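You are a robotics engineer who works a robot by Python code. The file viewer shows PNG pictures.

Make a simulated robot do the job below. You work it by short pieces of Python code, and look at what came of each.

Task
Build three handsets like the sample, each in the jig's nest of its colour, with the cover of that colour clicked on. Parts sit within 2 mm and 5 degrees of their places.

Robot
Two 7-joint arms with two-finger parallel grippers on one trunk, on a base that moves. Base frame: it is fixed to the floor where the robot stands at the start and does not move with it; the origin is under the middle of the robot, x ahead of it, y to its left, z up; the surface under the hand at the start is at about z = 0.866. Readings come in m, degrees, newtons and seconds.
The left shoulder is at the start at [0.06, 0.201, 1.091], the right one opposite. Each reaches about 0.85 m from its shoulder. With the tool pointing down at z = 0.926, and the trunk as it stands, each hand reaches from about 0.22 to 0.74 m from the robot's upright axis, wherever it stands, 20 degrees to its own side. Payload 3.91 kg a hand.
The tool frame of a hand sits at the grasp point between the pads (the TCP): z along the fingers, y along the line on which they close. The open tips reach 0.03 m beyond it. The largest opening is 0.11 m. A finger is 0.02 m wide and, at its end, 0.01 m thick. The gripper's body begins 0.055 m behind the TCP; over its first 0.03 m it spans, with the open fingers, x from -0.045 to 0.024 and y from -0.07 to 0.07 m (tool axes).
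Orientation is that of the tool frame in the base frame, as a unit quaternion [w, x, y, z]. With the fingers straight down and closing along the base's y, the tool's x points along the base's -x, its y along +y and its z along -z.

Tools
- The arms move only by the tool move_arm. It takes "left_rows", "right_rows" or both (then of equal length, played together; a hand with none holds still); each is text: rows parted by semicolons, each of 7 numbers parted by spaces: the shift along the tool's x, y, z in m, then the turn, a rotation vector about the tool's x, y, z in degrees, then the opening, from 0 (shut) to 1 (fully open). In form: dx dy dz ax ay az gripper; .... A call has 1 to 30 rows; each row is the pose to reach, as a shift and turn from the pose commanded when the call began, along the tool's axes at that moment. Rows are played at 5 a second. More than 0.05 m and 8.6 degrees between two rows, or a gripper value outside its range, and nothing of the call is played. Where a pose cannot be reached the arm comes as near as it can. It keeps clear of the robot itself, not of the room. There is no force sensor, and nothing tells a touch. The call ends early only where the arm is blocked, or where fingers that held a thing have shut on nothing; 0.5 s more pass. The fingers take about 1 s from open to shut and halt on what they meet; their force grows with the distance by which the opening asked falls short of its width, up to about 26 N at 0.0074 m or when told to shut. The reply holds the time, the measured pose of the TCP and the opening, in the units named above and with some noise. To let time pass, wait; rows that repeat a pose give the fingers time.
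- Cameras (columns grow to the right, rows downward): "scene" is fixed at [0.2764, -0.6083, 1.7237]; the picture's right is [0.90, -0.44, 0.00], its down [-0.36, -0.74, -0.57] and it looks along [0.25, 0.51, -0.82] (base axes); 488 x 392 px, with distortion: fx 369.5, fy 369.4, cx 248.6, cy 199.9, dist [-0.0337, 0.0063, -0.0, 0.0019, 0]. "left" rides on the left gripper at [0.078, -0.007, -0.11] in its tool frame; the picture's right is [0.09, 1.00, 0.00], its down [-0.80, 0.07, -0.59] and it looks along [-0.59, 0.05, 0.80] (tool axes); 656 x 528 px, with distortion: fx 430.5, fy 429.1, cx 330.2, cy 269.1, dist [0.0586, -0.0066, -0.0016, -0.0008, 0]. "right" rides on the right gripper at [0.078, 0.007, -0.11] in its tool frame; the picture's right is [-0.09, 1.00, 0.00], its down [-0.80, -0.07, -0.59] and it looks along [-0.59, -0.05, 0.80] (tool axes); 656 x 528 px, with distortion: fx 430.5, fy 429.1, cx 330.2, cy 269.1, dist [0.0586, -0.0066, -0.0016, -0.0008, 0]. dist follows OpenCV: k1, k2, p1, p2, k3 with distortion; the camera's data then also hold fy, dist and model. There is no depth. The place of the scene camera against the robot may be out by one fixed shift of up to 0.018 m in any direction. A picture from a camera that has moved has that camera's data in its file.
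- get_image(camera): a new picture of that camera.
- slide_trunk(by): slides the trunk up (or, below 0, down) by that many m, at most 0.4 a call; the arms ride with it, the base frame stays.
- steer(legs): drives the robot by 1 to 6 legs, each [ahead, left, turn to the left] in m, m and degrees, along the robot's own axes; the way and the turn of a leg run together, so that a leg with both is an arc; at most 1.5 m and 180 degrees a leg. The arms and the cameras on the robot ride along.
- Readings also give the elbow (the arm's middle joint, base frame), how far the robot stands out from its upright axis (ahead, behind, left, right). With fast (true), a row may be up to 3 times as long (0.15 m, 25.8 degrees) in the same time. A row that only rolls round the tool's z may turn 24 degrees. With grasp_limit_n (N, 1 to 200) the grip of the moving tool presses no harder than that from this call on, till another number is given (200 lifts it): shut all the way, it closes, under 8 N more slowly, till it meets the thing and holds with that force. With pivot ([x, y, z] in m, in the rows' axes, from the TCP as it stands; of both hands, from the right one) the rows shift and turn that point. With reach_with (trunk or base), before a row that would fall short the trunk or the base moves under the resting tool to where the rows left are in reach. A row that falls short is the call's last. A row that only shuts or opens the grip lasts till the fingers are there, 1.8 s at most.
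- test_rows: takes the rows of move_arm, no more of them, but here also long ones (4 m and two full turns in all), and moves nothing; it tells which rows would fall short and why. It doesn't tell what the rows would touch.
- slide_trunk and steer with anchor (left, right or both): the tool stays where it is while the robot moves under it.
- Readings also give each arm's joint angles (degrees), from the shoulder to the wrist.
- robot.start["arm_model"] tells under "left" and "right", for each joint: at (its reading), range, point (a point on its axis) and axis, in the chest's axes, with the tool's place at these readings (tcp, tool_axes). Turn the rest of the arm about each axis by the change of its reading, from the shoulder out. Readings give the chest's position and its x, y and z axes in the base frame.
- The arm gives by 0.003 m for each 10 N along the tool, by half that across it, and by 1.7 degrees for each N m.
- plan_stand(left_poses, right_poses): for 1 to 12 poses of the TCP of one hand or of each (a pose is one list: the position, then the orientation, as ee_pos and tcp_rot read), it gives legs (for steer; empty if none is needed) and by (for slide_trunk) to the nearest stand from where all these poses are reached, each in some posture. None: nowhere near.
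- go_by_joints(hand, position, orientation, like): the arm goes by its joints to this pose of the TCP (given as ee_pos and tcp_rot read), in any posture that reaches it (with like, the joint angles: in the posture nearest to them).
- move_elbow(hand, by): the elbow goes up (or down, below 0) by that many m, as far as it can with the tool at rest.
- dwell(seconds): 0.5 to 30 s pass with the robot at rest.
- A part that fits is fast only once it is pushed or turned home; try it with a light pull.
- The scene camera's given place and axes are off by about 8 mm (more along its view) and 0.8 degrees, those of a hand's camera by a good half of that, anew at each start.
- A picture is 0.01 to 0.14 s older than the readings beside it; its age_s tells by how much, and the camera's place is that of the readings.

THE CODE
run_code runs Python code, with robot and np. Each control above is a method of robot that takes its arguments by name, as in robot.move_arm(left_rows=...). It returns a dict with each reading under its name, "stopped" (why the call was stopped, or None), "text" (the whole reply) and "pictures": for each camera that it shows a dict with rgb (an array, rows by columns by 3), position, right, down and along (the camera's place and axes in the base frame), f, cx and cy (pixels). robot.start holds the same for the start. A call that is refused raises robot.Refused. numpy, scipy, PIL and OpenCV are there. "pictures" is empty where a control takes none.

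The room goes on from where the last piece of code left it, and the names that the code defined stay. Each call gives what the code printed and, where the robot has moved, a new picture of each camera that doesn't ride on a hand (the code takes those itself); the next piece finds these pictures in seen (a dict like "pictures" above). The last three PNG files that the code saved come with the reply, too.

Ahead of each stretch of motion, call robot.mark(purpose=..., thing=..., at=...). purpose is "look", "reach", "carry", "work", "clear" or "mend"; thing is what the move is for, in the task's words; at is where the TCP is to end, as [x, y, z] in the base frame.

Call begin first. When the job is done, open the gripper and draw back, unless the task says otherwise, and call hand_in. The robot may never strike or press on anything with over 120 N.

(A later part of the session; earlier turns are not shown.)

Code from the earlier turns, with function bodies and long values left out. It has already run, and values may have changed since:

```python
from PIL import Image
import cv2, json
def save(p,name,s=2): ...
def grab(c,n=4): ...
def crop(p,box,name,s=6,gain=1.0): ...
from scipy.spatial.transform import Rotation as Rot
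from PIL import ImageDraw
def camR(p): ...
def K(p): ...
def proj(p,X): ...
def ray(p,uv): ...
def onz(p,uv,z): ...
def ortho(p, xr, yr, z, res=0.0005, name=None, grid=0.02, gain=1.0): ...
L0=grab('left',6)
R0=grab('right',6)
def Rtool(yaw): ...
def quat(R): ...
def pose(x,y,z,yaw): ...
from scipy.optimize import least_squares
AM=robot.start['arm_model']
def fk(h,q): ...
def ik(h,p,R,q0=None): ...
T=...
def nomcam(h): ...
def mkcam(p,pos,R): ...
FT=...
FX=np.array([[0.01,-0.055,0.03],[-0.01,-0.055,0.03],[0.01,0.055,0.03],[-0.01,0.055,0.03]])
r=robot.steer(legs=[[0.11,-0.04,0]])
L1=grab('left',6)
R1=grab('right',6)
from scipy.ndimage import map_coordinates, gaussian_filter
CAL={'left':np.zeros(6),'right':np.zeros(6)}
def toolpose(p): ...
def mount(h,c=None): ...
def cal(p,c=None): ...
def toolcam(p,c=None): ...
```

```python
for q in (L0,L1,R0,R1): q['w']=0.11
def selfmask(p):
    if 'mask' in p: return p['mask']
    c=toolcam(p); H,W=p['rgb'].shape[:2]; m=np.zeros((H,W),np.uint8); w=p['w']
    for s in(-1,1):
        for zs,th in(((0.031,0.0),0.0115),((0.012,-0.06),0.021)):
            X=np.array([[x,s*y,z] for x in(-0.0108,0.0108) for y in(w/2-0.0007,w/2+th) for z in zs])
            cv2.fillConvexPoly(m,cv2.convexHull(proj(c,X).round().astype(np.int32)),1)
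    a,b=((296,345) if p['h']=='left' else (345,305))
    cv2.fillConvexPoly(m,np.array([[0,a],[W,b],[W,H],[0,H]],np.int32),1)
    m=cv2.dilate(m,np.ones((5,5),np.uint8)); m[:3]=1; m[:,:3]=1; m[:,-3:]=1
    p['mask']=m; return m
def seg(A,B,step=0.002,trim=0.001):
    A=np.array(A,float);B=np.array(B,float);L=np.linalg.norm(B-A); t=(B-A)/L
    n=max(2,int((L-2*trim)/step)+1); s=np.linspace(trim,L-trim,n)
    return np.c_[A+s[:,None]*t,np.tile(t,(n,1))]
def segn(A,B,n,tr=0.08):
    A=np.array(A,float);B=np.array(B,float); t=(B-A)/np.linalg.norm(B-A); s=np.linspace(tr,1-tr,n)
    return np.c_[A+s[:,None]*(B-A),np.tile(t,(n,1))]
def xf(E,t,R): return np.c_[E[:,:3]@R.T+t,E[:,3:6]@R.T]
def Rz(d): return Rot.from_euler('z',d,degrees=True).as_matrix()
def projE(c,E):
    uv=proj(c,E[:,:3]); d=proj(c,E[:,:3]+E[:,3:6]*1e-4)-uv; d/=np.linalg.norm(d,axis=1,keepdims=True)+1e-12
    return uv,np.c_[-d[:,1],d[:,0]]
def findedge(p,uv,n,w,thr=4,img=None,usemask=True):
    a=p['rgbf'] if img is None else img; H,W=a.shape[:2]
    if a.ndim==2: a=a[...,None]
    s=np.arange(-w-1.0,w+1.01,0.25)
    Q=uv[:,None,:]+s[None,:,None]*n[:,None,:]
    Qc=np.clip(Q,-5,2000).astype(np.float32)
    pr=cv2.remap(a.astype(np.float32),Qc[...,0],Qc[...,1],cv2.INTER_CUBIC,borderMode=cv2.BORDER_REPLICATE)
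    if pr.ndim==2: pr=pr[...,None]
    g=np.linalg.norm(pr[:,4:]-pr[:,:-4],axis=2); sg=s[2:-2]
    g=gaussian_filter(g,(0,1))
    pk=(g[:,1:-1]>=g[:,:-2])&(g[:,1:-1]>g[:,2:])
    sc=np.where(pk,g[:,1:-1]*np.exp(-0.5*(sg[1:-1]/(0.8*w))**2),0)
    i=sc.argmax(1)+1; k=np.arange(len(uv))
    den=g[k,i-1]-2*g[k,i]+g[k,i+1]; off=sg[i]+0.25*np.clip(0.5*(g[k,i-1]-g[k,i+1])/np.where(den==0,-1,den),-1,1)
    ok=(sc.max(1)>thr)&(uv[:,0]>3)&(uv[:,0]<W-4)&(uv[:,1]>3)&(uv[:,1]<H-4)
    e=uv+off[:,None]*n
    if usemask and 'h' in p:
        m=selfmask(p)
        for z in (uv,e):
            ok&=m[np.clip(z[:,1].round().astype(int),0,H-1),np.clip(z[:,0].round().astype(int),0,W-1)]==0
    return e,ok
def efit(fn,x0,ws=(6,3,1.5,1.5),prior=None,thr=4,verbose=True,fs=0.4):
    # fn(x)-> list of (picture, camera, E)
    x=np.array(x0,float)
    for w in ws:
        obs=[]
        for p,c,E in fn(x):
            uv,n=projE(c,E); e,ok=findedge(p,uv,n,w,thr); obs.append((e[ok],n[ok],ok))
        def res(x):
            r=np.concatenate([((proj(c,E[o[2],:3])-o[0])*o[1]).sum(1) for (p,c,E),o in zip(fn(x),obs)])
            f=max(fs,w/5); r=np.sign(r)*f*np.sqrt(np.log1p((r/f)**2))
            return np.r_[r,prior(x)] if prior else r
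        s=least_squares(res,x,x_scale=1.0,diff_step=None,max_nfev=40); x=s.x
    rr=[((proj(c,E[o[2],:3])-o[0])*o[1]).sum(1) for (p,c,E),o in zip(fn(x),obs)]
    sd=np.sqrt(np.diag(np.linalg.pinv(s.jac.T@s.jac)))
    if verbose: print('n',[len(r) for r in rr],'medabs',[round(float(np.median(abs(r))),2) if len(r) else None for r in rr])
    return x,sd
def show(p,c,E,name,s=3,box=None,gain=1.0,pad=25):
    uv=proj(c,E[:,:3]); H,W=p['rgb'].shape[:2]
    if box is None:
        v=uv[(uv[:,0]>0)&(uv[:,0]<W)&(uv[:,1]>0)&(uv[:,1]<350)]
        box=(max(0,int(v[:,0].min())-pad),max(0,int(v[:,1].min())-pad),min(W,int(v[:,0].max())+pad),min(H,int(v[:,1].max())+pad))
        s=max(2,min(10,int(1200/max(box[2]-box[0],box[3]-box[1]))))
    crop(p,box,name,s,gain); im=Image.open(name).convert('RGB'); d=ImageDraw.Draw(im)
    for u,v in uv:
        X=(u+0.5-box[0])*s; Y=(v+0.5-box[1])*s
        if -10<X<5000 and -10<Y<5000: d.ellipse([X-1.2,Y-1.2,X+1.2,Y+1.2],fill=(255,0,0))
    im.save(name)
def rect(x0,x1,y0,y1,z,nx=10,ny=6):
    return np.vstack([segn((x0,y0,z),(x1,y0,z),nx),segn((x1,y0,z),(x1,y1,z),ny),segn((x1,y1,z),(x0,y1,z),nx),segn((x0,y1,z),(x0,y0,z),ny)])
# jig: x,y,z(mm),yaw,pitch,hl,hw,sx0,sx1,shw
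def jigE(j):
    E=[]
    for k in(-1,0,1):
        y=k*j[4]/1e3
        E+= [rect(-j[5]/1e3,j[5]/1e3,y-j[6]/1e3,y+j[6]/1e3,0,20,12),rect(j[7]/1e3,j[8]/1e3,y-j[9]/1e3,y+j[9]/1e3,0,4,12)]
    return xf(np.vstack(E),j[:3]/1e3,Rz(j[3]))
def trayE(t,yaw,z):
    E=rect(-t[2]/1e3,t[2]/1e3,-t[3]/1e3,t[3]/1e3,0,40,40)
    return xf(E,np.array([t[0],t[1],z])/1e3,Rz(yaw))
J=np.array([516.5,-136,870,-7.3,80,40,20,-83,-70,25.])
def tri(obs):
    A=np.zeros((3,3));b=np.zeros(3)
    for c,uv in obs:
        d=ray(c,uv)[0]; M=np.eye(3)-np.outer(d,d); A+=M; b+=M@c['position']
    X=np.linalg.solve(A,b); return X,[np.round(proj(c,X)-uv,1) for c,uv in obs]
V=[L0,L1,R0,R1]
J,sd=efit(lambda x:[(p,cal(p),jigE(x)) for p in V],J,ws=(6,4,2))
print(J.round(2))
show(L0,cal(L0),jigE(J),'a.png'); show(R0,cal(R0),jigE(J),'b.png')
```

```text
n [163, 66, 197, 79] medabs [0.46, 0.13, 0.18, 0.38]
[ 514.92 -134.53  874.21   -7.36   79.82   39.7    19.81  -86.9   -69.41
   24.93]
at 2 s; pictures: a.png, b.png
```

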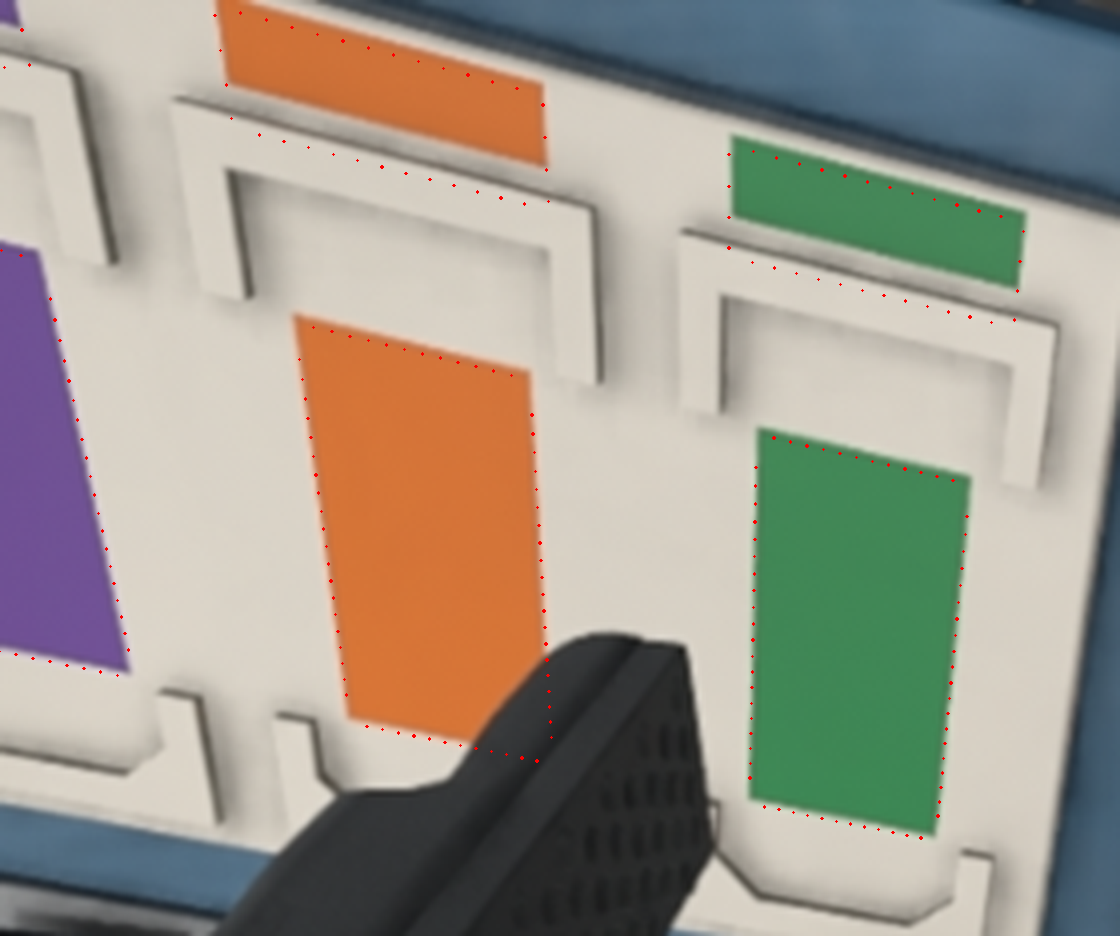

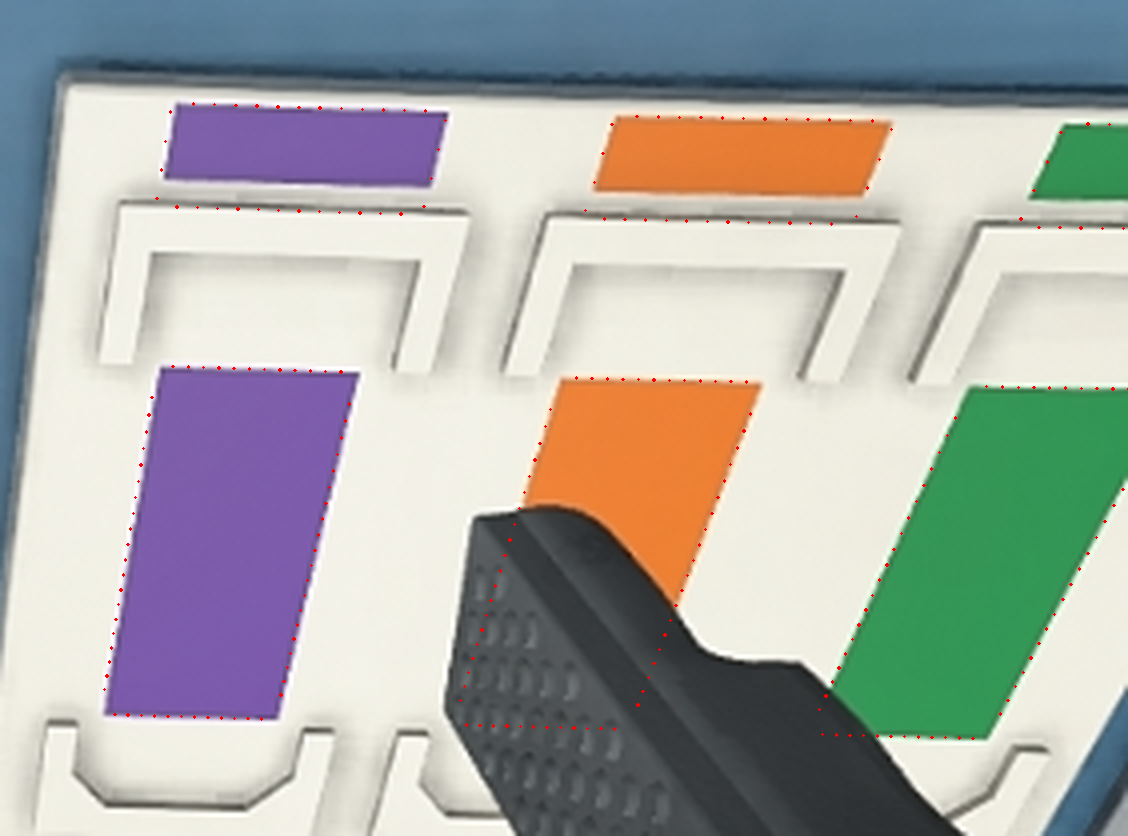

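```python
J[7],J[8]=-87,-74
TR=np.array([[624,116.5,157.5,118.5],[687,-157,70,119],[555,-406,158,119.]]); ZT=866.
def trayvis(i,p):
    E=trayE(TR[i],J[3],ZT); n=np.c_[E[:,4],-E[:,3]]; return ((E[:,:2]-p['position'][:2])*n).sum(1)>0.0
def calib(V,ws=(3,2,1.5),extra=None):
    global J,TR,ZT,FH
    vis=[[trayvis(i,p) for i in range(3)] for p in V]
    def un(x): return {'left':x[:6],'right':x[6:12]},x[12:22],x[22:34].reshape(3,4),x[34],x[35]
    def fn(x):
        C,j,tr,zt,fh=un(x); Ej=jigE(j); Et=[trayE(tr[i],j[3],zt) for i in range(3)]
        return [(p,cal(p,C[p['h']]),np.vstack([Ej[p['jm']] if 'jm' in p else Ej]+[Et[i][v[i]] for i in range(3)])) for p,v in zip(V,vis)]
    def prior(x):
        C,j,tr,zt,fh=un(x); F=FX.copy(); F[:,0]*=fh/10; r=[]
        for h,p in (('left',L0),('right',R0)):
            r+=[(proj(toolcam(p,C[h]),F)-FT[h]).ravel()*2,C[h][:3]/5,C[h][3:]/0.5]
        return np.concatenate(r)
    x0=np.r_[CAL['left'],CAL['right'],J,TR.ravel(),ZT,FH]
    x,sd=efit(fn,x0,ws,prior)
    C,J,TR,ZT,FH=un(x); CAL.update(C)
    print('L',C['left'].round(2),sd[:6].round(2));print('R',C['right'].round(2),sd[6:12].round(2));print('J',J.round(2),sd[12:16].round(2));print(TR.round(1),ZT,FH,prior(x).round(1))
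FH=9.6
calib(V,(5,3,2,1.5))
```

```text
code8:60: RuntimeWarning: invalid value encountered in sqrt
  sd=np.sqrt(np.diag(np.linalg.pinv(s.jac.T@s.jac)))
n [211, 76, 226, 189] medabs [0.1, 0.15, 0.11, 0.13]
L [-7.07 -3.04  6.97 -0.24 -0.58 -0.56] [0.37 0.33 0.27 0.1  0.15 0.06]
R [-3.19 -1.28  2.01 -0.12  0.04  0.1 ] [0.35 0.27 0.27 0.08 0.13 0.05]
J [ 515.56 -133.14  869.47   -7.41   80.21   40.27   19.96  -88.06  -75.17
   24.96] [0.56 0.25 0.82 0.06]
[[  788.5  2017.6  -115.2 -1780. ]
 [ 2354.2   228.2 -1532.6   342.2]
 [  625.1  -415.7    88.8   119.9]] 861.1304712013193 9.439569709784198 [ 0.1  0.5 -0.7  1.2  0.5 -0.3 -0.3 -1.5 -1.4 -0.6  1.4 -0.5 -1.2 -1.1
 -0.   0.3  0.6 -0.3 -0.5 -0.4  0.4  0.4 -0.6 -0.3  0.4 -0.2  0.1  0.2]
at 2 s; pictures: none, as the robot has not moved
```

```python
TR0=np.array([[624,116.5,157.5,118.5],[687,-157,70,119],[555,-406,158,119.]]); TR=TR0.copy(); ZT=863.
def calib(V,ws=(3,2,1.5)):
    global J,TR,ZT,FH
    vis=[[trayvis(i,p)&p.get('tray',True) for i in range(3)] for p in V]
    def un(x): return {'left':x[:6],'right':x[6:12]},x[12:22],x[22:34].reshape(3,4),x[34],x[35]
    def fn(x):
        C,j,tr,zt,fh=un(x); Ej=jigE(j); Et=[trayE(tr[i],j[3],zt) for i in range(3)]
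        return [(p,cal(p,C[p['h']]),np.vstack([Ej[p['jm']] if 'jm' in p else Ej]+[Et[i][v[i]] for i in range(3)])) for p,v in zip(V,vis)]
    def prior(x):
        C,j,tr,zt,fh=un(x); F=FX.copy(); F[:,0]*=fh/10; r=[]
        for h,p in (('left',L0),('right',R0)):
            r+=[(proj(toolcam(p,C[h]),F)-FT[h]).ravel()*2,C[h][:3]/10,C[h][3:]/1.0]
        return np.concatenate(r+[(tr-TR0).ravel()/20])
    x0=np.r_[CAL['left'],CAL['right'],J,TR.ravel(),ZT,FH]
    x,sd=efit(fn,x0,ws,prior)
    C,J,TR,ZT,FH=un(x); CAL.update(C)
    print('L',C['left'].round(2),sd[:6].round(2));print('R',C['right'].round(2),sd[6:12].round(2));print('J',J.round(2),sd[12:16].round(2));print(TR.round(1).tolist(),round(ZT,2),round(FH,2))
calib(V,(4,3,2,1.5))
crop(L0,(295,95,500,290),'a.png',6,1.3)
crop(L1,(355,0,656,190),'b.png',5,2.0)
crop(L1,(310,150,580,325),'c.png',5,1.6)
```

```text
n [201, 164, 250, 188] medabs [0.09, 0.11, 0.13, 0.15]
L [-6.98 -2.97  7.02 -0.21 -0.62 -0.56] [0.38 0.33 0.27 0.1  0.15 0.06]
R [-3.16 -1.34  2.05 -0.15  0.02  0.12] [0.35 0.27 0.27 0.08 0.13 0.05]
J [ 515.61 -133.15  869.77   -7.42   80.18   40.28   19.95  -88.04  -75.16
   24.94] [0.57 0.25 0.83 0.06]
[[624.3, 113.9, 158.1, 116.0], [686.0, -153.7, 68.6, 118.4], [554.2, -405.5, 157.1, 118.5]] 865.4 9.44
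at 2 s; pictures: a.png, b.png, c.png
```

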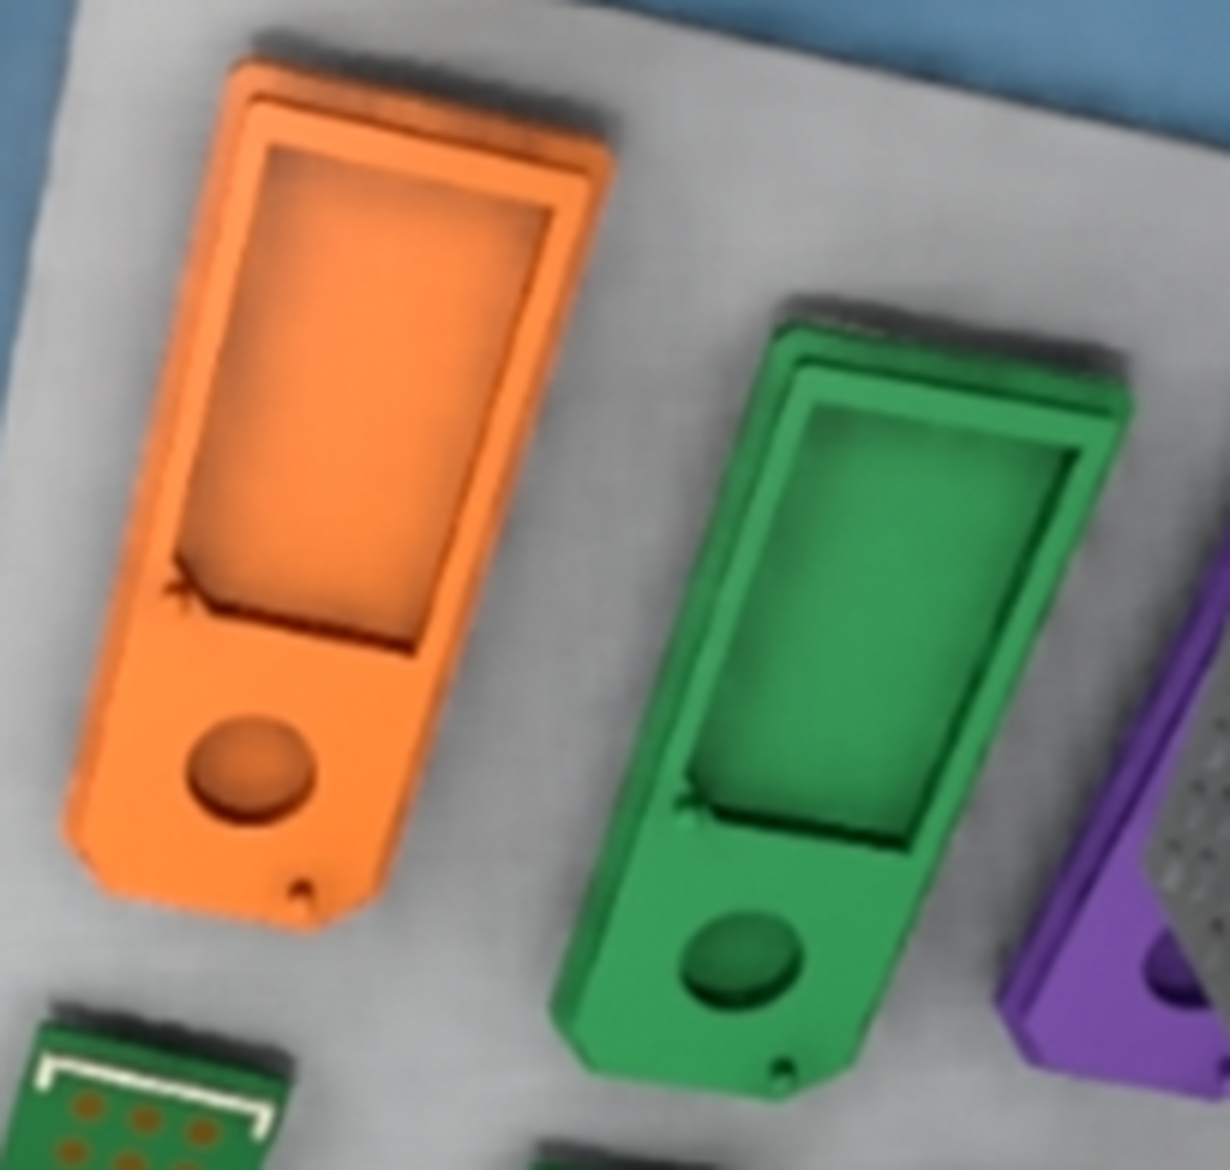

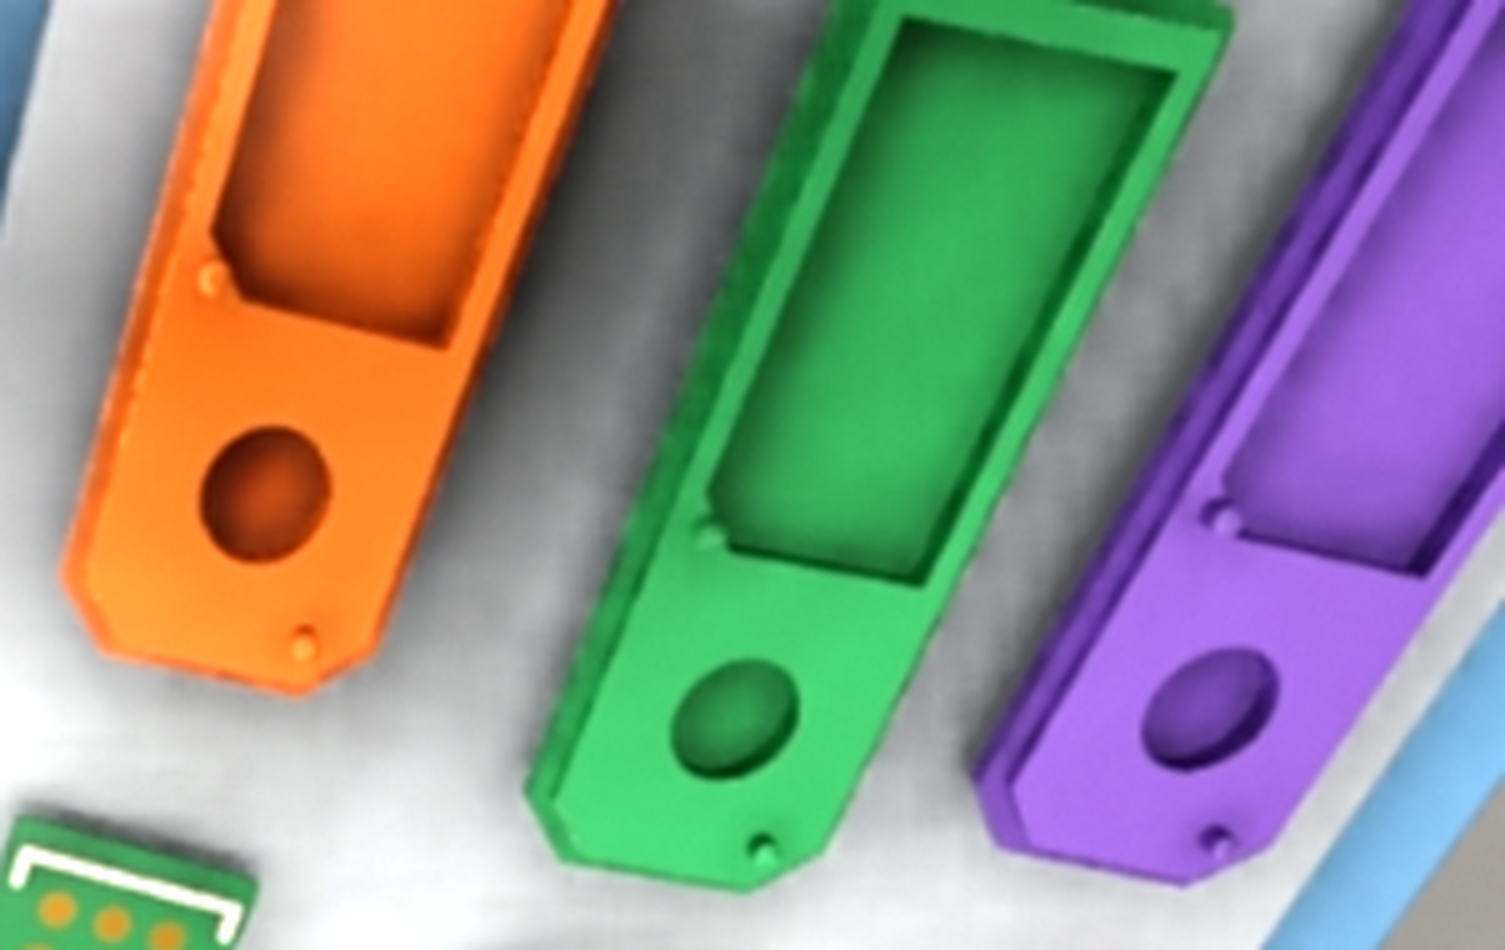

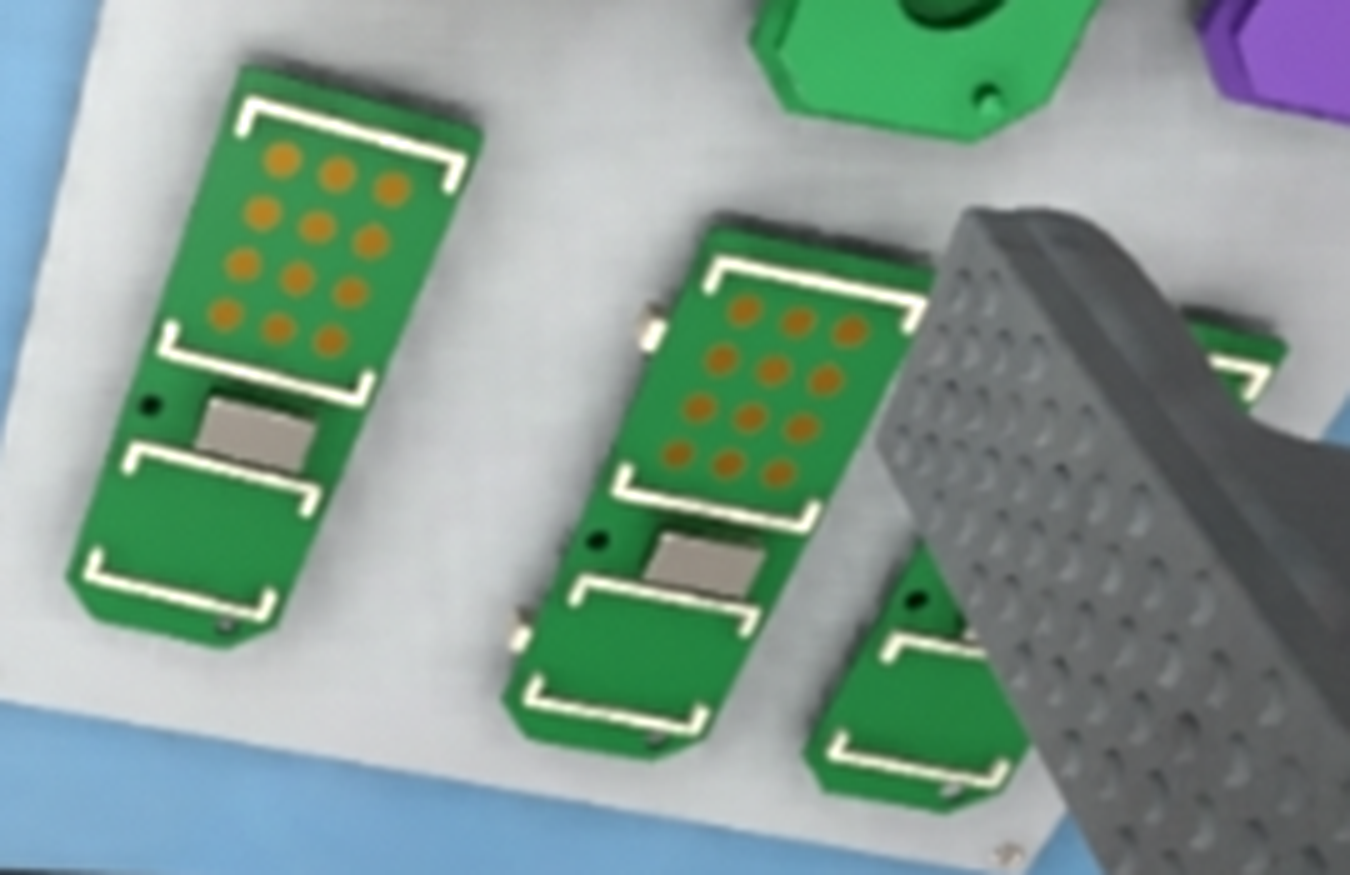

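```python
def cp(X,Y,box,s): return np.array([box[0]+X/s-0.5,box[1]+Y/s-0.5])
c0,c1=cal(L0),cal(L1)
for nm,a,b in [('bay n-',(811,405),(903,17)),('bay n+',(1083,449),(1178,73)),('bay f+',(911,853),(923,587)),('hole g',(742,961),(735,719)),('hole o',(251,770),(265,494)),('bay o f+',(417,657),(446,350)),('g far+',(779,1101),(747,892)),('g far-',(590,1074),(577,862)),('g side+',(856,1064),(822,853))]:
    X,e=tri([(c0,cp(*a,(295,95),6)),(c1,cp(*b,(355,0),5))]); print(nm,(X*1e3).round(1),e)
def local(p,c,t,R,xr,yr,z,name=None,res=0.00015,grid=0.01,gain=1.0):
    q=mkcam(p,R.T@(c['position']-t),R.T@camR(c)); return ortho(q,xr,yr,z,res,name,grid,gain)
def hcat(ims,name):
    W=sum(i.width for i in ims);H=max(i.height for i in ims);o=Image.new('RGB',(W,H));x=0
    for i in ims:o.paste(i,(x,0));x+=i.width
    o.save(name)
t=np.array([0.558,0.134,0.879])
hcat([local(p,cal(p),t,Rz(-5),(-0.075,0.075),(-0.04,0.04),0,gain=1.5) for p in (L0,L1)],'a.png')
def nest(k): # k=1 green,0 orange,-1 purple
    return J[:3]/1e3+Rz(J[3])@np.array([0,k*0.080,0]),Rz(J[3])
hcat([local(p,cal(p),*nest(k),(-0.08,0.08),(-0.04,0.04),0.004) for p,k in ((L0,1),(R0,-1))],'b.png')
```

```text
bay n- [505.4 120.8 879.1] [array([-0.2, -0.1]), array([0.3, 0.2])]
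bay n+ [508.9 159.2 877.6] [array([-0.4, -0.2]), array([0.5, 0.3])]
bay f+ [574.1 152.9 878.3] [array([-0.4, -0.3]), array([0.6, 0.3])]
hole g [595.5 131.7 879.2] [array([-0.4, -0.3]), array([0.5, 0.3])]
hole o [569.   52.4 878.3] [array([-0.2, -0.1]), array([0.3, 0.2])]
bay o f+ [548.1  73.9 878. ] [array([-0.5, -0.3]), array([0.6, 0.4])]
g far+ [624.6 145.  876.1] [array([-0.3, -0.2]), array([0.4, 0.2])]
g far- [619.7 113.2 880.1] [array([0.5, 0.4]), array([-0.6, -0.4])]
g side+ [618.7 156.8 872.2] [array([-0.5, -0.4]), array([0.6, 0.4])]
at 2 s; pictures: a.png, b.png
```

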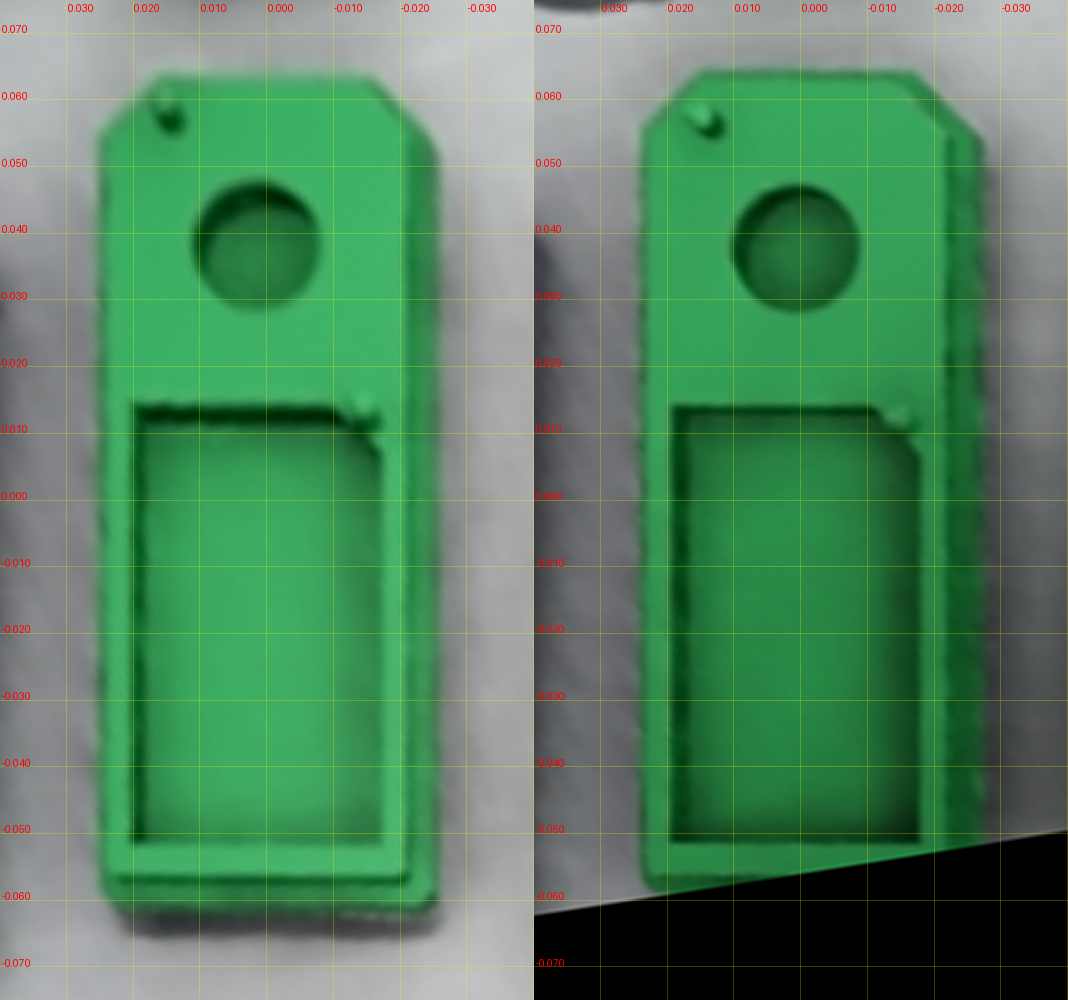

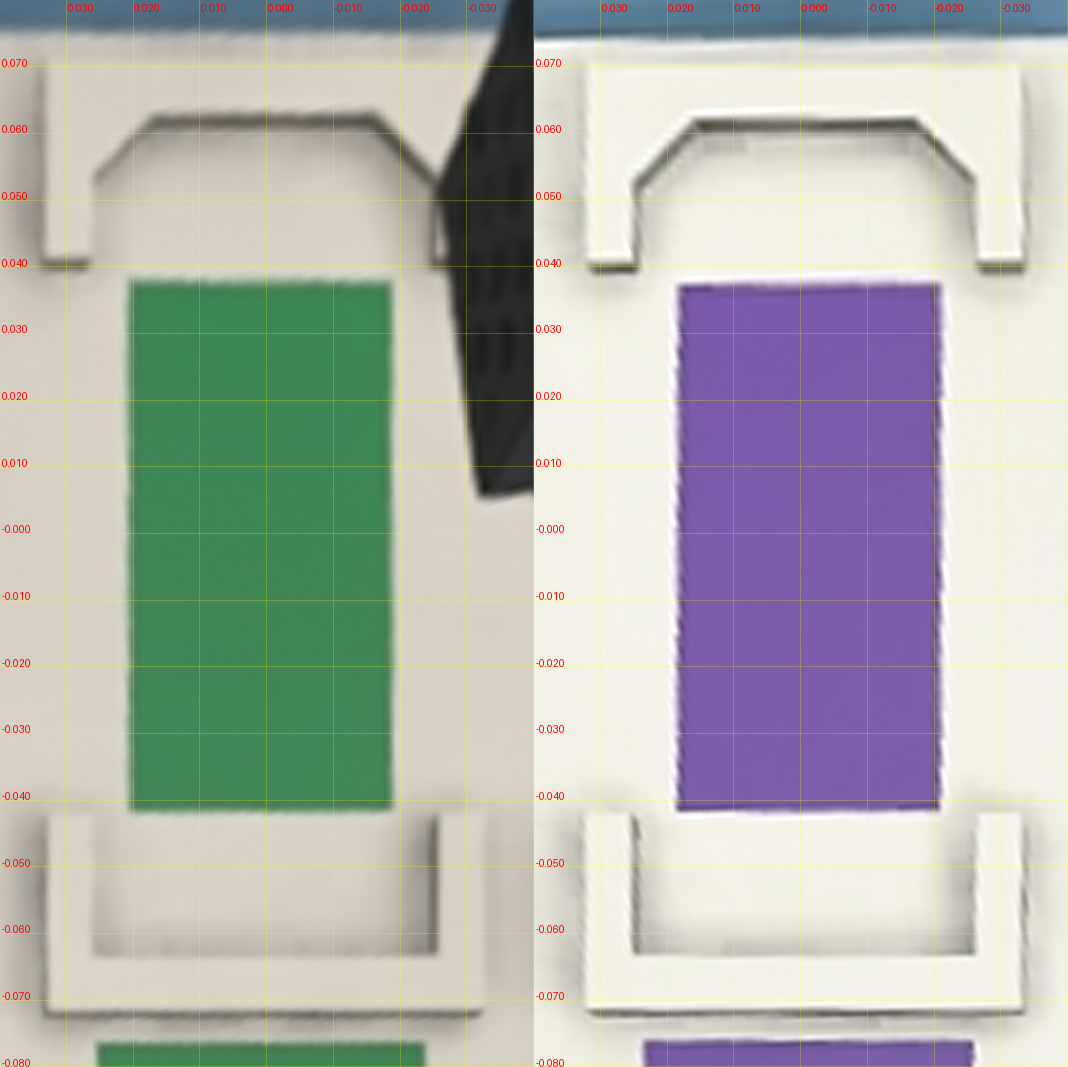

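```python
def circ(x,y,z,r,n=24):
    a=np.linspace(0,2*np.pi,n,endpoint=False); return np.c_[x+r*np.cos(a),y+r*np.sin(a),np.full(n,z),-np.sin(a),np.cos(a),np.zeros(n)]
def poly(pts,z,ns):
    return np.vstack([segn((*pts[i],z),(*pts[(i+1)%len(pts)],z),n) for i,n in enumerate(ns) if n])
def mm(E): E=E.copy(); E[:,:3]/=1e3; return E
SH=np.array([-55.2,10.6,18.9,34,9.7])
def shellE(s=None):
    s=SH if s is None else s
    return mm(np.vstack([poly([(s[0],-s[2]),(s[1]-9,-s[2]),(s[1],-s[2]+10),(s[1],s[2]),(s[0],s[2])],0,[24,0,14,26,18]),circ(s[3],0,0,s[4],32)]))
def P6(x): # mm,mm,mm,yaw[,rx,ry]
    R=Rz(x[3])
    if len(x)>4: R=R@Rot.from_rotvec(np.radians([x[4],x[5],0])).as_matrix()
    return np.array(x[:3])/1e3,R
def fitpose(E,x0,views,ws=(5,3,1.5,1.5),sig=None,thr=4,verbose=True):
    x0=np.array(x0,float); cs=[cal(p) for p in views]
    sig=np.full(len(x0),30.) if sig is None else np.array(sig,float)
    Es=E if isinstance(E,list) else [E]*len(views)
    x,sd=efit(lambda x:[(p,c,xf(e,*P6(x))) for p,c,e in zip(views,cs,Es)],x0,ws,lambda x:(x-x0)/sig,thr,verbose)
    if verbose: print(x.round(2),'sd',sd.round(2))
    return x
SP={}
for k,x0 in (('o',[535,56.5,878.5,-7]),('g',[561.7,135,878.5,-5]),('p',[554,204,878.5,-7])):
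    SP[k]=fitpose(shellE(),x0,[L0,L1],ws=(6,4,2,1.5))
show(L1,cal(L1),np.vstack([xf(shellE(),*P6(x)) for x in SP.values()]),'a.png',gain=1.5)

CMD={'left':list(toolpose(L1)),'right':list(toolpose(R1))}; GR={'left':0.11,'right':0.11}; WID={'left':0.11,'right':0.11}
def path(pts,rad=0.04):
    pts=[np.array(p,float) for p in pts]; out=[pts[0]]
    for i in range(1,len(pts)-1):
        a,b,c=pts[i-1:i+2]; la,lc=np.linalg.norm(a-b),np.linalg.norm(c-b)
        if la<1e-6 or lc<1e-6: continue
        ra=min(rad,la*(0.6 if i==1 else 0.5)); rc=min(rad,lc*(0.6 if i==len(pts)-2 else 0.5))
        A=b+(a-b)/la*ra; C=b+(c-b)/lc*rc
        out+=[(1-t)**2*A+2*t*(1-t)*b+t*t*C for t in np.linspace(0,1,15)]
    out.append(pts[-1]); out=np.array(out); s=np.r_[0,np.cumsum(np.linalg.norm(np.diff(out,axis=0),axis=1))]
    return out,s
def ease(u,a=0.35):
    u=np.clip(u,0,1); g=np.linspace(0,1,201); v=np.minimum(1,np.minimum(g,1-g)/a); v=np.sin(v*np.pi/2)**1.5; c=np.r_[0,np.cumsum((v[1:]+v[:-1]))]; return np.interp(u,g,c/c[-1])
def plan(h,pts,R1=None,g=None,v=0.15,n=None,rad=0.04,rwin=(0,1),gwin=(0,1),nmin=2):
    p0,R0_=CMD[h]; R1=R0_ if R1 is None else R1; g0=GR[h]; g=g0 if g is None else g
    P_,s=path([p0]+list(pts),rad); rv=Rot.from_matrix(R0_.T@R1).as_rotvec(); ang=np.degrees(np.linalg.norm(rv))
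    if n is None: n=int(max(nmin,np.ceil(s[-1]/v*5),np.ceil(ang/5.0/(rwin[1]-rwin[0]))))
    out=[]
    for i in range(1,n+1):
        u=i/n; d=ease(u)*s[-1]; p=np.array([np.interp(d,s,P_[:,k]) for k in range(3)])
        ur=ease((u-rwin[0])/(rwin[1]-rwin[0]),0.25); ug=np.clip((u-gwin[0])/(gwin[1]-gwin[0]),0,1)
        out.append((p,R0_@Rot.from_rotvec(rv*ur).as_matrix(),g0+(g-g0)*ug))
    # no opening steps under 3.5 mm near the end
    out=[(p,R,(g if abs(w-g)<0.0035 else w)) for p,R,w in out]
    return out
def rows(h,pl):
    p0,R0_=CMD[h]
    return ';'.join(' '.join('%.5f'%v for v in np.r_[R0_.T@(p-p0),np.degrees(Rot.from_matrix(R0_.T@R).as_rotvec()),np.clip(g/0.11,0,1)]) for p,R,g in pl)
def play(left=None,right=None,**kw):
    global LAST
    d={h:pl for h,pl in(('left',left),('right',right)) if pl}; n=max(len(v) for v in d.values())
    d={h:pl+[pl[-1]]*(n-len(pl)) for h,pl in d.items()}
    r=robot.move_arm(**{h+'_rows':rows(h,pl) for h,pl in d.items()},**kw); LAST=r
    for h,pl in d.items():
        CMD[h]=[pl[-1][0],pl[-1][1]]; GR[h]=pl[-1][2]
        print(h,'t',r['t'],'cmd',(CMD[h][0]*1e3).round(1),'read',r[h+'_ee_pos'],'w',r[h+'_grip_width'],'j',r[h+'_joint angles'])
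    for h in WID: WID[h]=r[h+'_grip_width']
    if r['stopped']: print('STOPPED',r['stopped'],r['text']); raise RuntimeError('stopped')
    return r
def test(left=None,right=None):
    d={h:pl for h,pl in(('left',left),('right',right)) if pl}; n=max(len(v) for v in d.values())
    print(robot.test_rows(**{h+'_rows':rows(h,pl+[pl[-1]]*(n-len(pl))) for h,pl in d.items()})['text'])
PICS=[]
def yawof(R): M=R@np.diag([-1.,1,-1]); return np.degrees(np.arctan2(M[1,0],M[0,0]))
def look(h,n=4):
    p=grab(h,n); p['h']=h; p['w']=WID[h]; p['cmd']=[CMD[h][0].copy(),CMD[h][1].copy()]; PICS.append(p); t,R=toolpose(p)
    print('pic',len(PICS)-1,h,'tool',(t*1e3).round(2),'yaw %.2f'%yawof(R),'err',((t-CMD[h][0])*1e3).round(2),np.degrees(Rot.from_matrix(R@CMD[h][1].T).as_rotvec()).round(2))
    return p
def mark(pu,th,at): robot.mark(purpose=pu,thing=th,at=[round(float(v),4) for v in at])
x=SP['p']; tgt=np.array([x[0]/1e3,x[1]/1e3,0.935])
pl=plan('left',[tgt+[0,0,0.06],tgt],Rtool(x[3]),0.061,v=0.16,gwin=(0,0.7))
pr=plan('right',[[0.60,-0.43,1.0]],Rtool(-7.4),n=len(pl))
test(pl,pr); print(len(pl))
```

```text
n [114, 71] medabs [0.22, 0.26]
[535.28  56.82 878.44  -7.3 ] sd [0.23 0.13 0.62 0.19]
n [114, 114] medabs [0.38, 0.16]
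[561.83 134.85 878.53  -5.19] sd [0.13 0.19 0.41 0.19]
n [37, 62] medabs [0.27, 0.18]
[555.07 206.61 877.    -4.8 ] sd [0.56 1.05 1.7  0.27]
every row is in reach
10
at 2 s; pictures: scene, a.png
```

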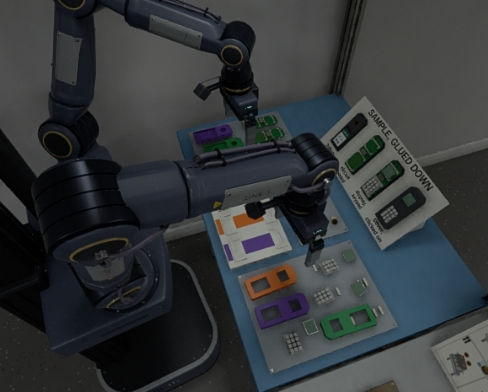

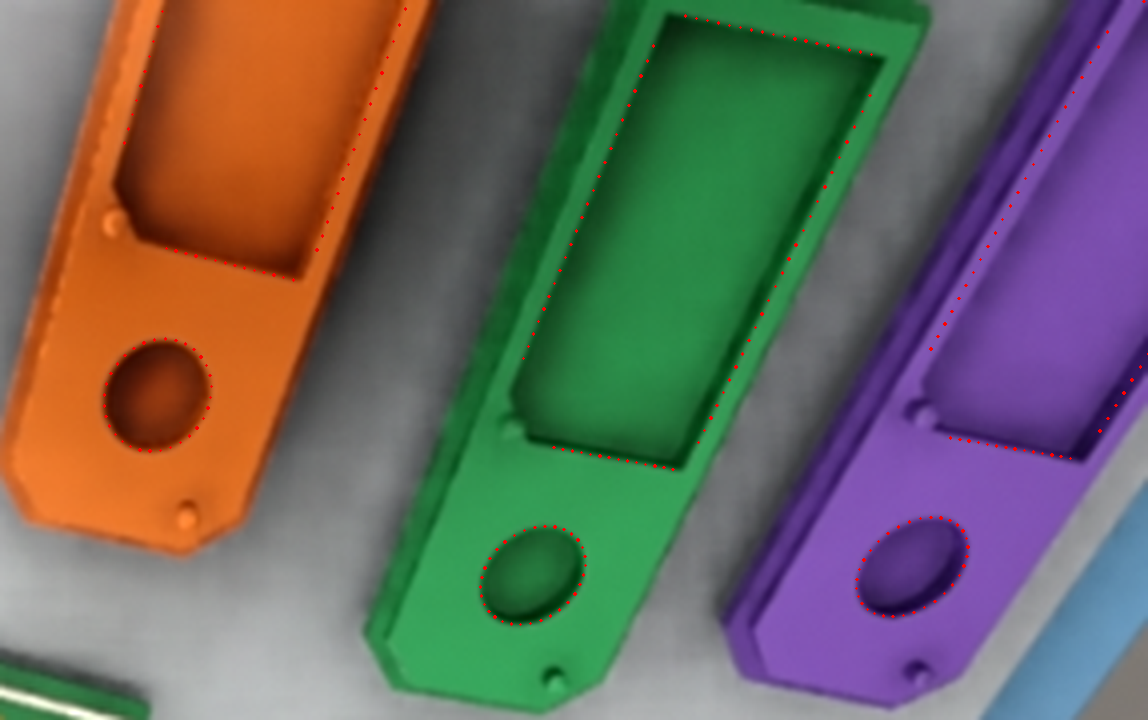

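```python
SP['p']=fitpose(shellE(),[555,208,878.5,-8.7],[L0,L1],ws=(3,2,1.5),sig=[30,30,0.3,30])
x=SP['p']; tgt=np.array([x[0]/1e3,x[1]/1e3,0.935])
pl=plan('left',[tgt+[0,0,0.06],tgt],Rtool(x[3]),0.061,v=0.15,gwin=(0,0.7))
pr=plan('right',[[0.60,-0.42,1.0]],Rtool(-7.4),n=len(pl))
mark('reach','purple back shell',tgt)
r=play(pl,pr); print(r['text'])
a=look('left'); b=look('right'); save(a,'a.png'); save(b,'b.png')
```

```text
n [39, 74] medabs [0.63, 0.14]
[554.62 207.07 878.46  -7.25] sd [0.15 0.23 0.29 0.24]
left t 4.7 cmd [554.6 207.1 935. ] read [0.5504, 0.2088, 0.9353] w 0.0608 j [-2.7, 30.4, -8.7, 107.1, -23.1, 43.1, 5.2]
right t 4.7 cmd [ 600. -420. 1000.] read [0.5978, -0.4204, 1.0019] w 0.11 j [5.7, 29.3, -15.8, 85.4, -13.0, 60.3, -6.0]
t: 4.7
left_ee_pos: [0.5504, 0.2088, 0.9353]
left_tcp_rot: [0.001, 0.063, 0.998, 0.001]
left_grip_width: 0.0608
left_joint angles: [-2.7, 30.4, -8.7, 107.1, -23.1, 43.1, 5.2]
left_elbow: [0.3366, 0.2534, 1.3703]
right_ee_pos: [0.5978, -0.4204, 1.0019]
right_tcp_rot: [-0.002, 0.063, 0.998, 0.0]
right_grip_width: 0.11
right_joint angles: [5.7, 29.3, -15.8, 85.4, -13.0, 60.3, -6.0]
right_elbow: [0.3331, -0.3599, 1.3628]
left joints allow a turn about the tool's z of: [200.0, -240.0]
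right joints allow a turn about the tool's z of: [230.0, -180.0]
trunk travel left (down, up): [-0.535, 0.055]
robot x, y, heading: [0.1098, -0.0408, 0.2]
stands out: [0.538, 0.287, 0.356, 0.451]
chest position: [0.1098, -0.0409, 1.0919]
chest axes: [[1.0, 0.0, -0.0019], [0.0, 1.0, 0.0002], [0.0019, -0.0002, 1.0]]
pic 0 left tool [550.91 208.04 934.9 ] yaw -7.12 err [-3.72  0.98 -0.1 ] [ 0.12 -0.29  0.14]
pic 1 right tool [ 597.22 -420.16 1000.76] yaw -7.25 err [-2.78 -0.16  0.76] [0.08 0.31 0.15]
at 5 s; pictures: scene, a.png, b.png
```

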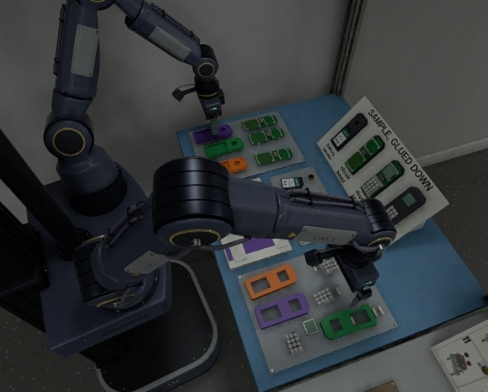

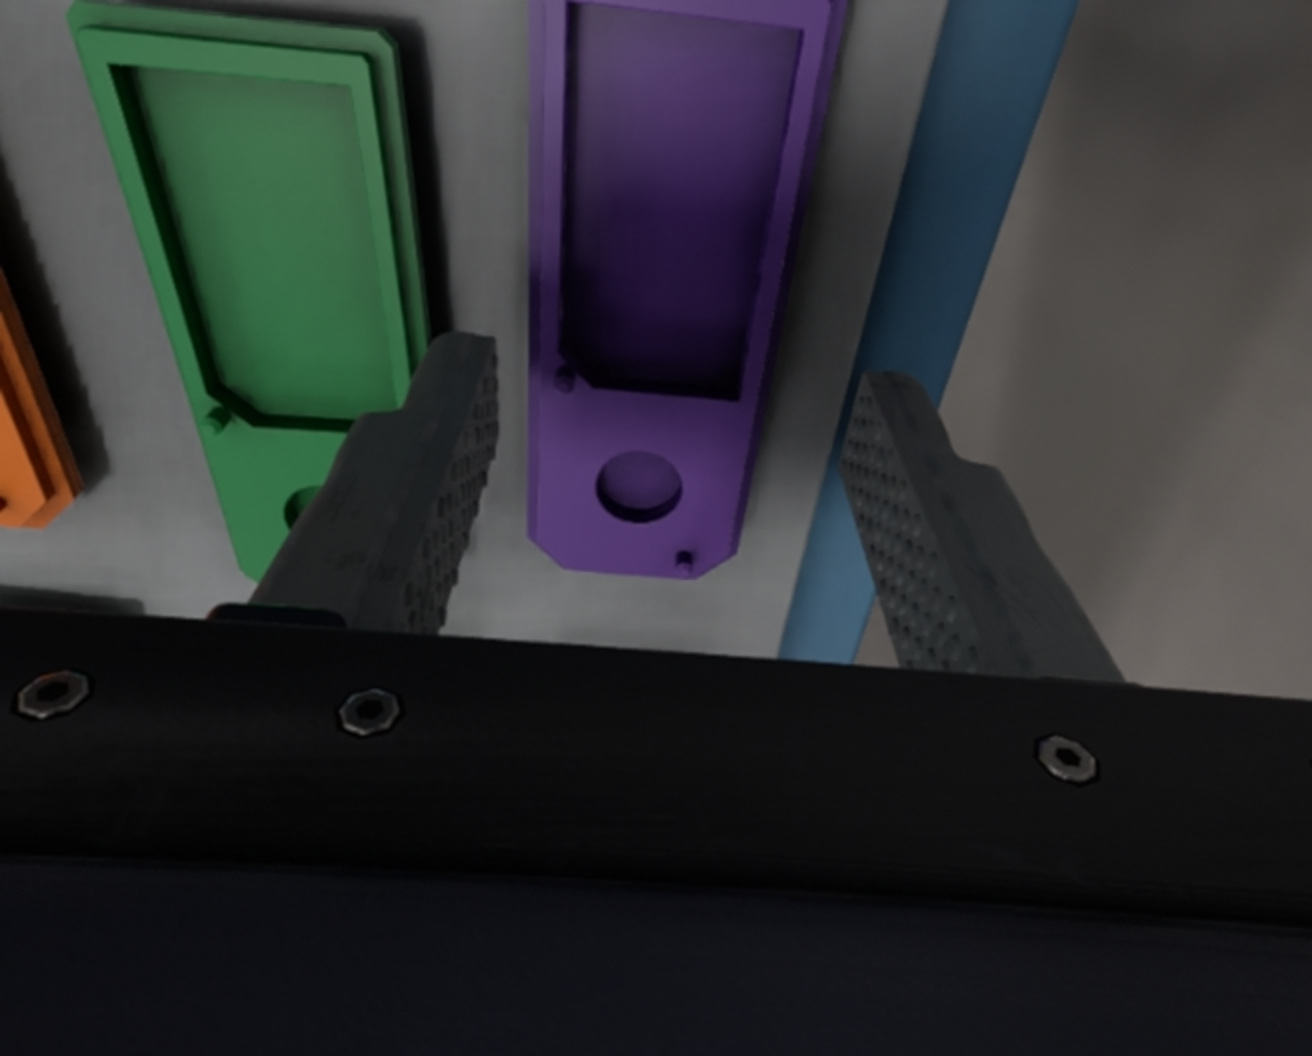

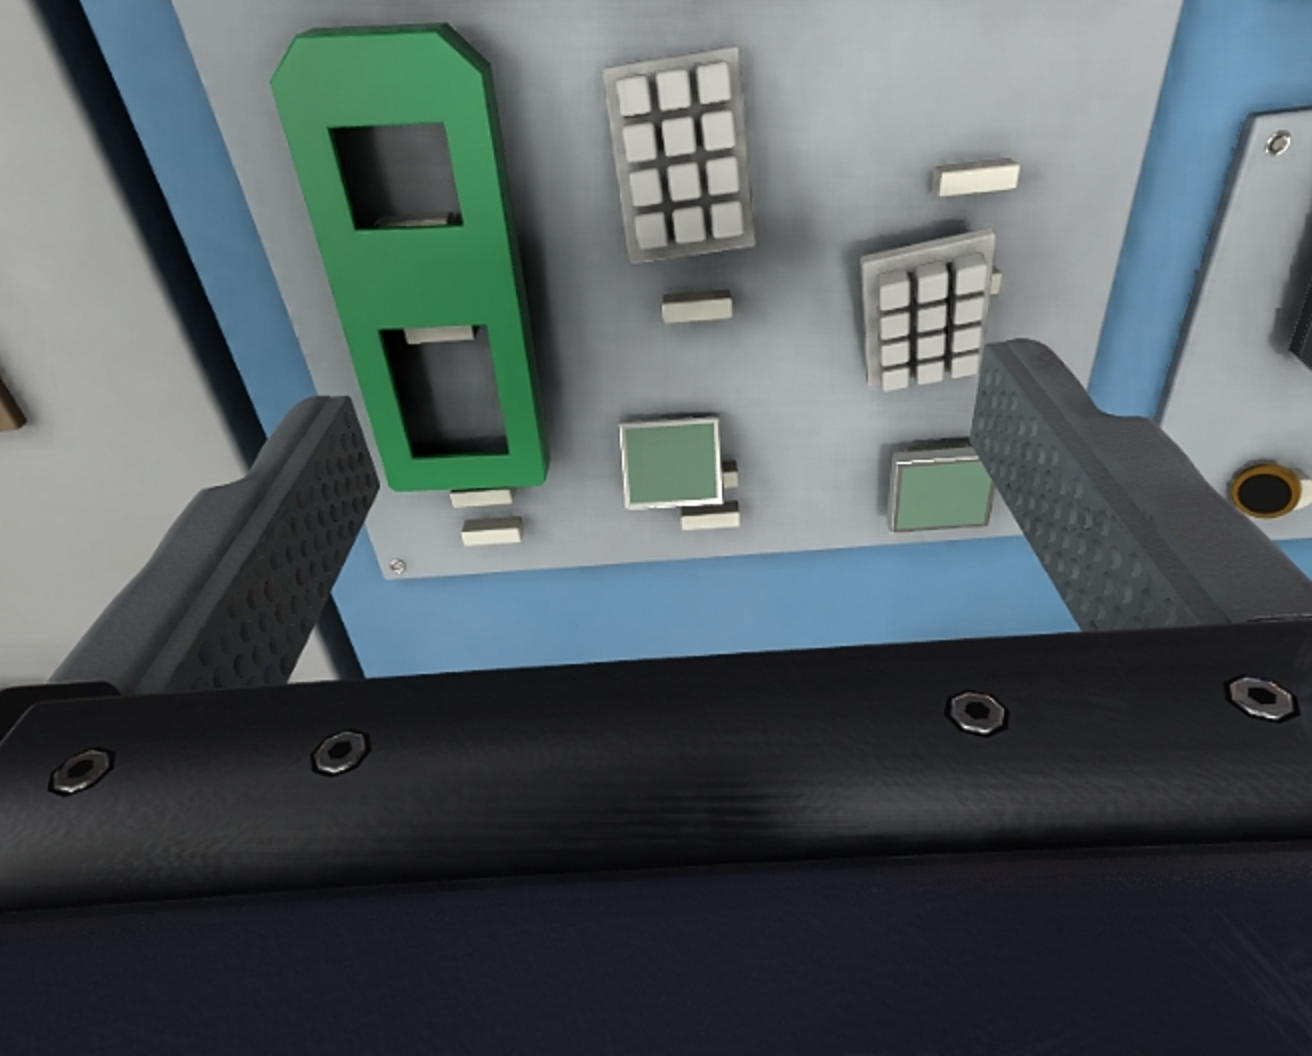

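```python
L2=look('left'); R2=look('right')
hcat([local(L2,cal(L2),*P6(SP[k]),(-0.075,0.075),(-0.04,0.04),0,gain=2) for k in 'gp'],'a.png')
crop(L2,(20,0,440,300),'b.png',4,2.2)
```

```text
pic 2 left tool [550.91 208.04 934.9 ] yaw -7.12 err [-3.72  0.98 -0.1 ] [ 0.12 -0.29  0.14]
pic 3 right tool [ 597.22 -420.16 1000.76] yaw -7.25 err [-2.78 -0.16  0.76] [0.08 0.31 0.15]
at 5 s; pictures: a.png, b.png
```

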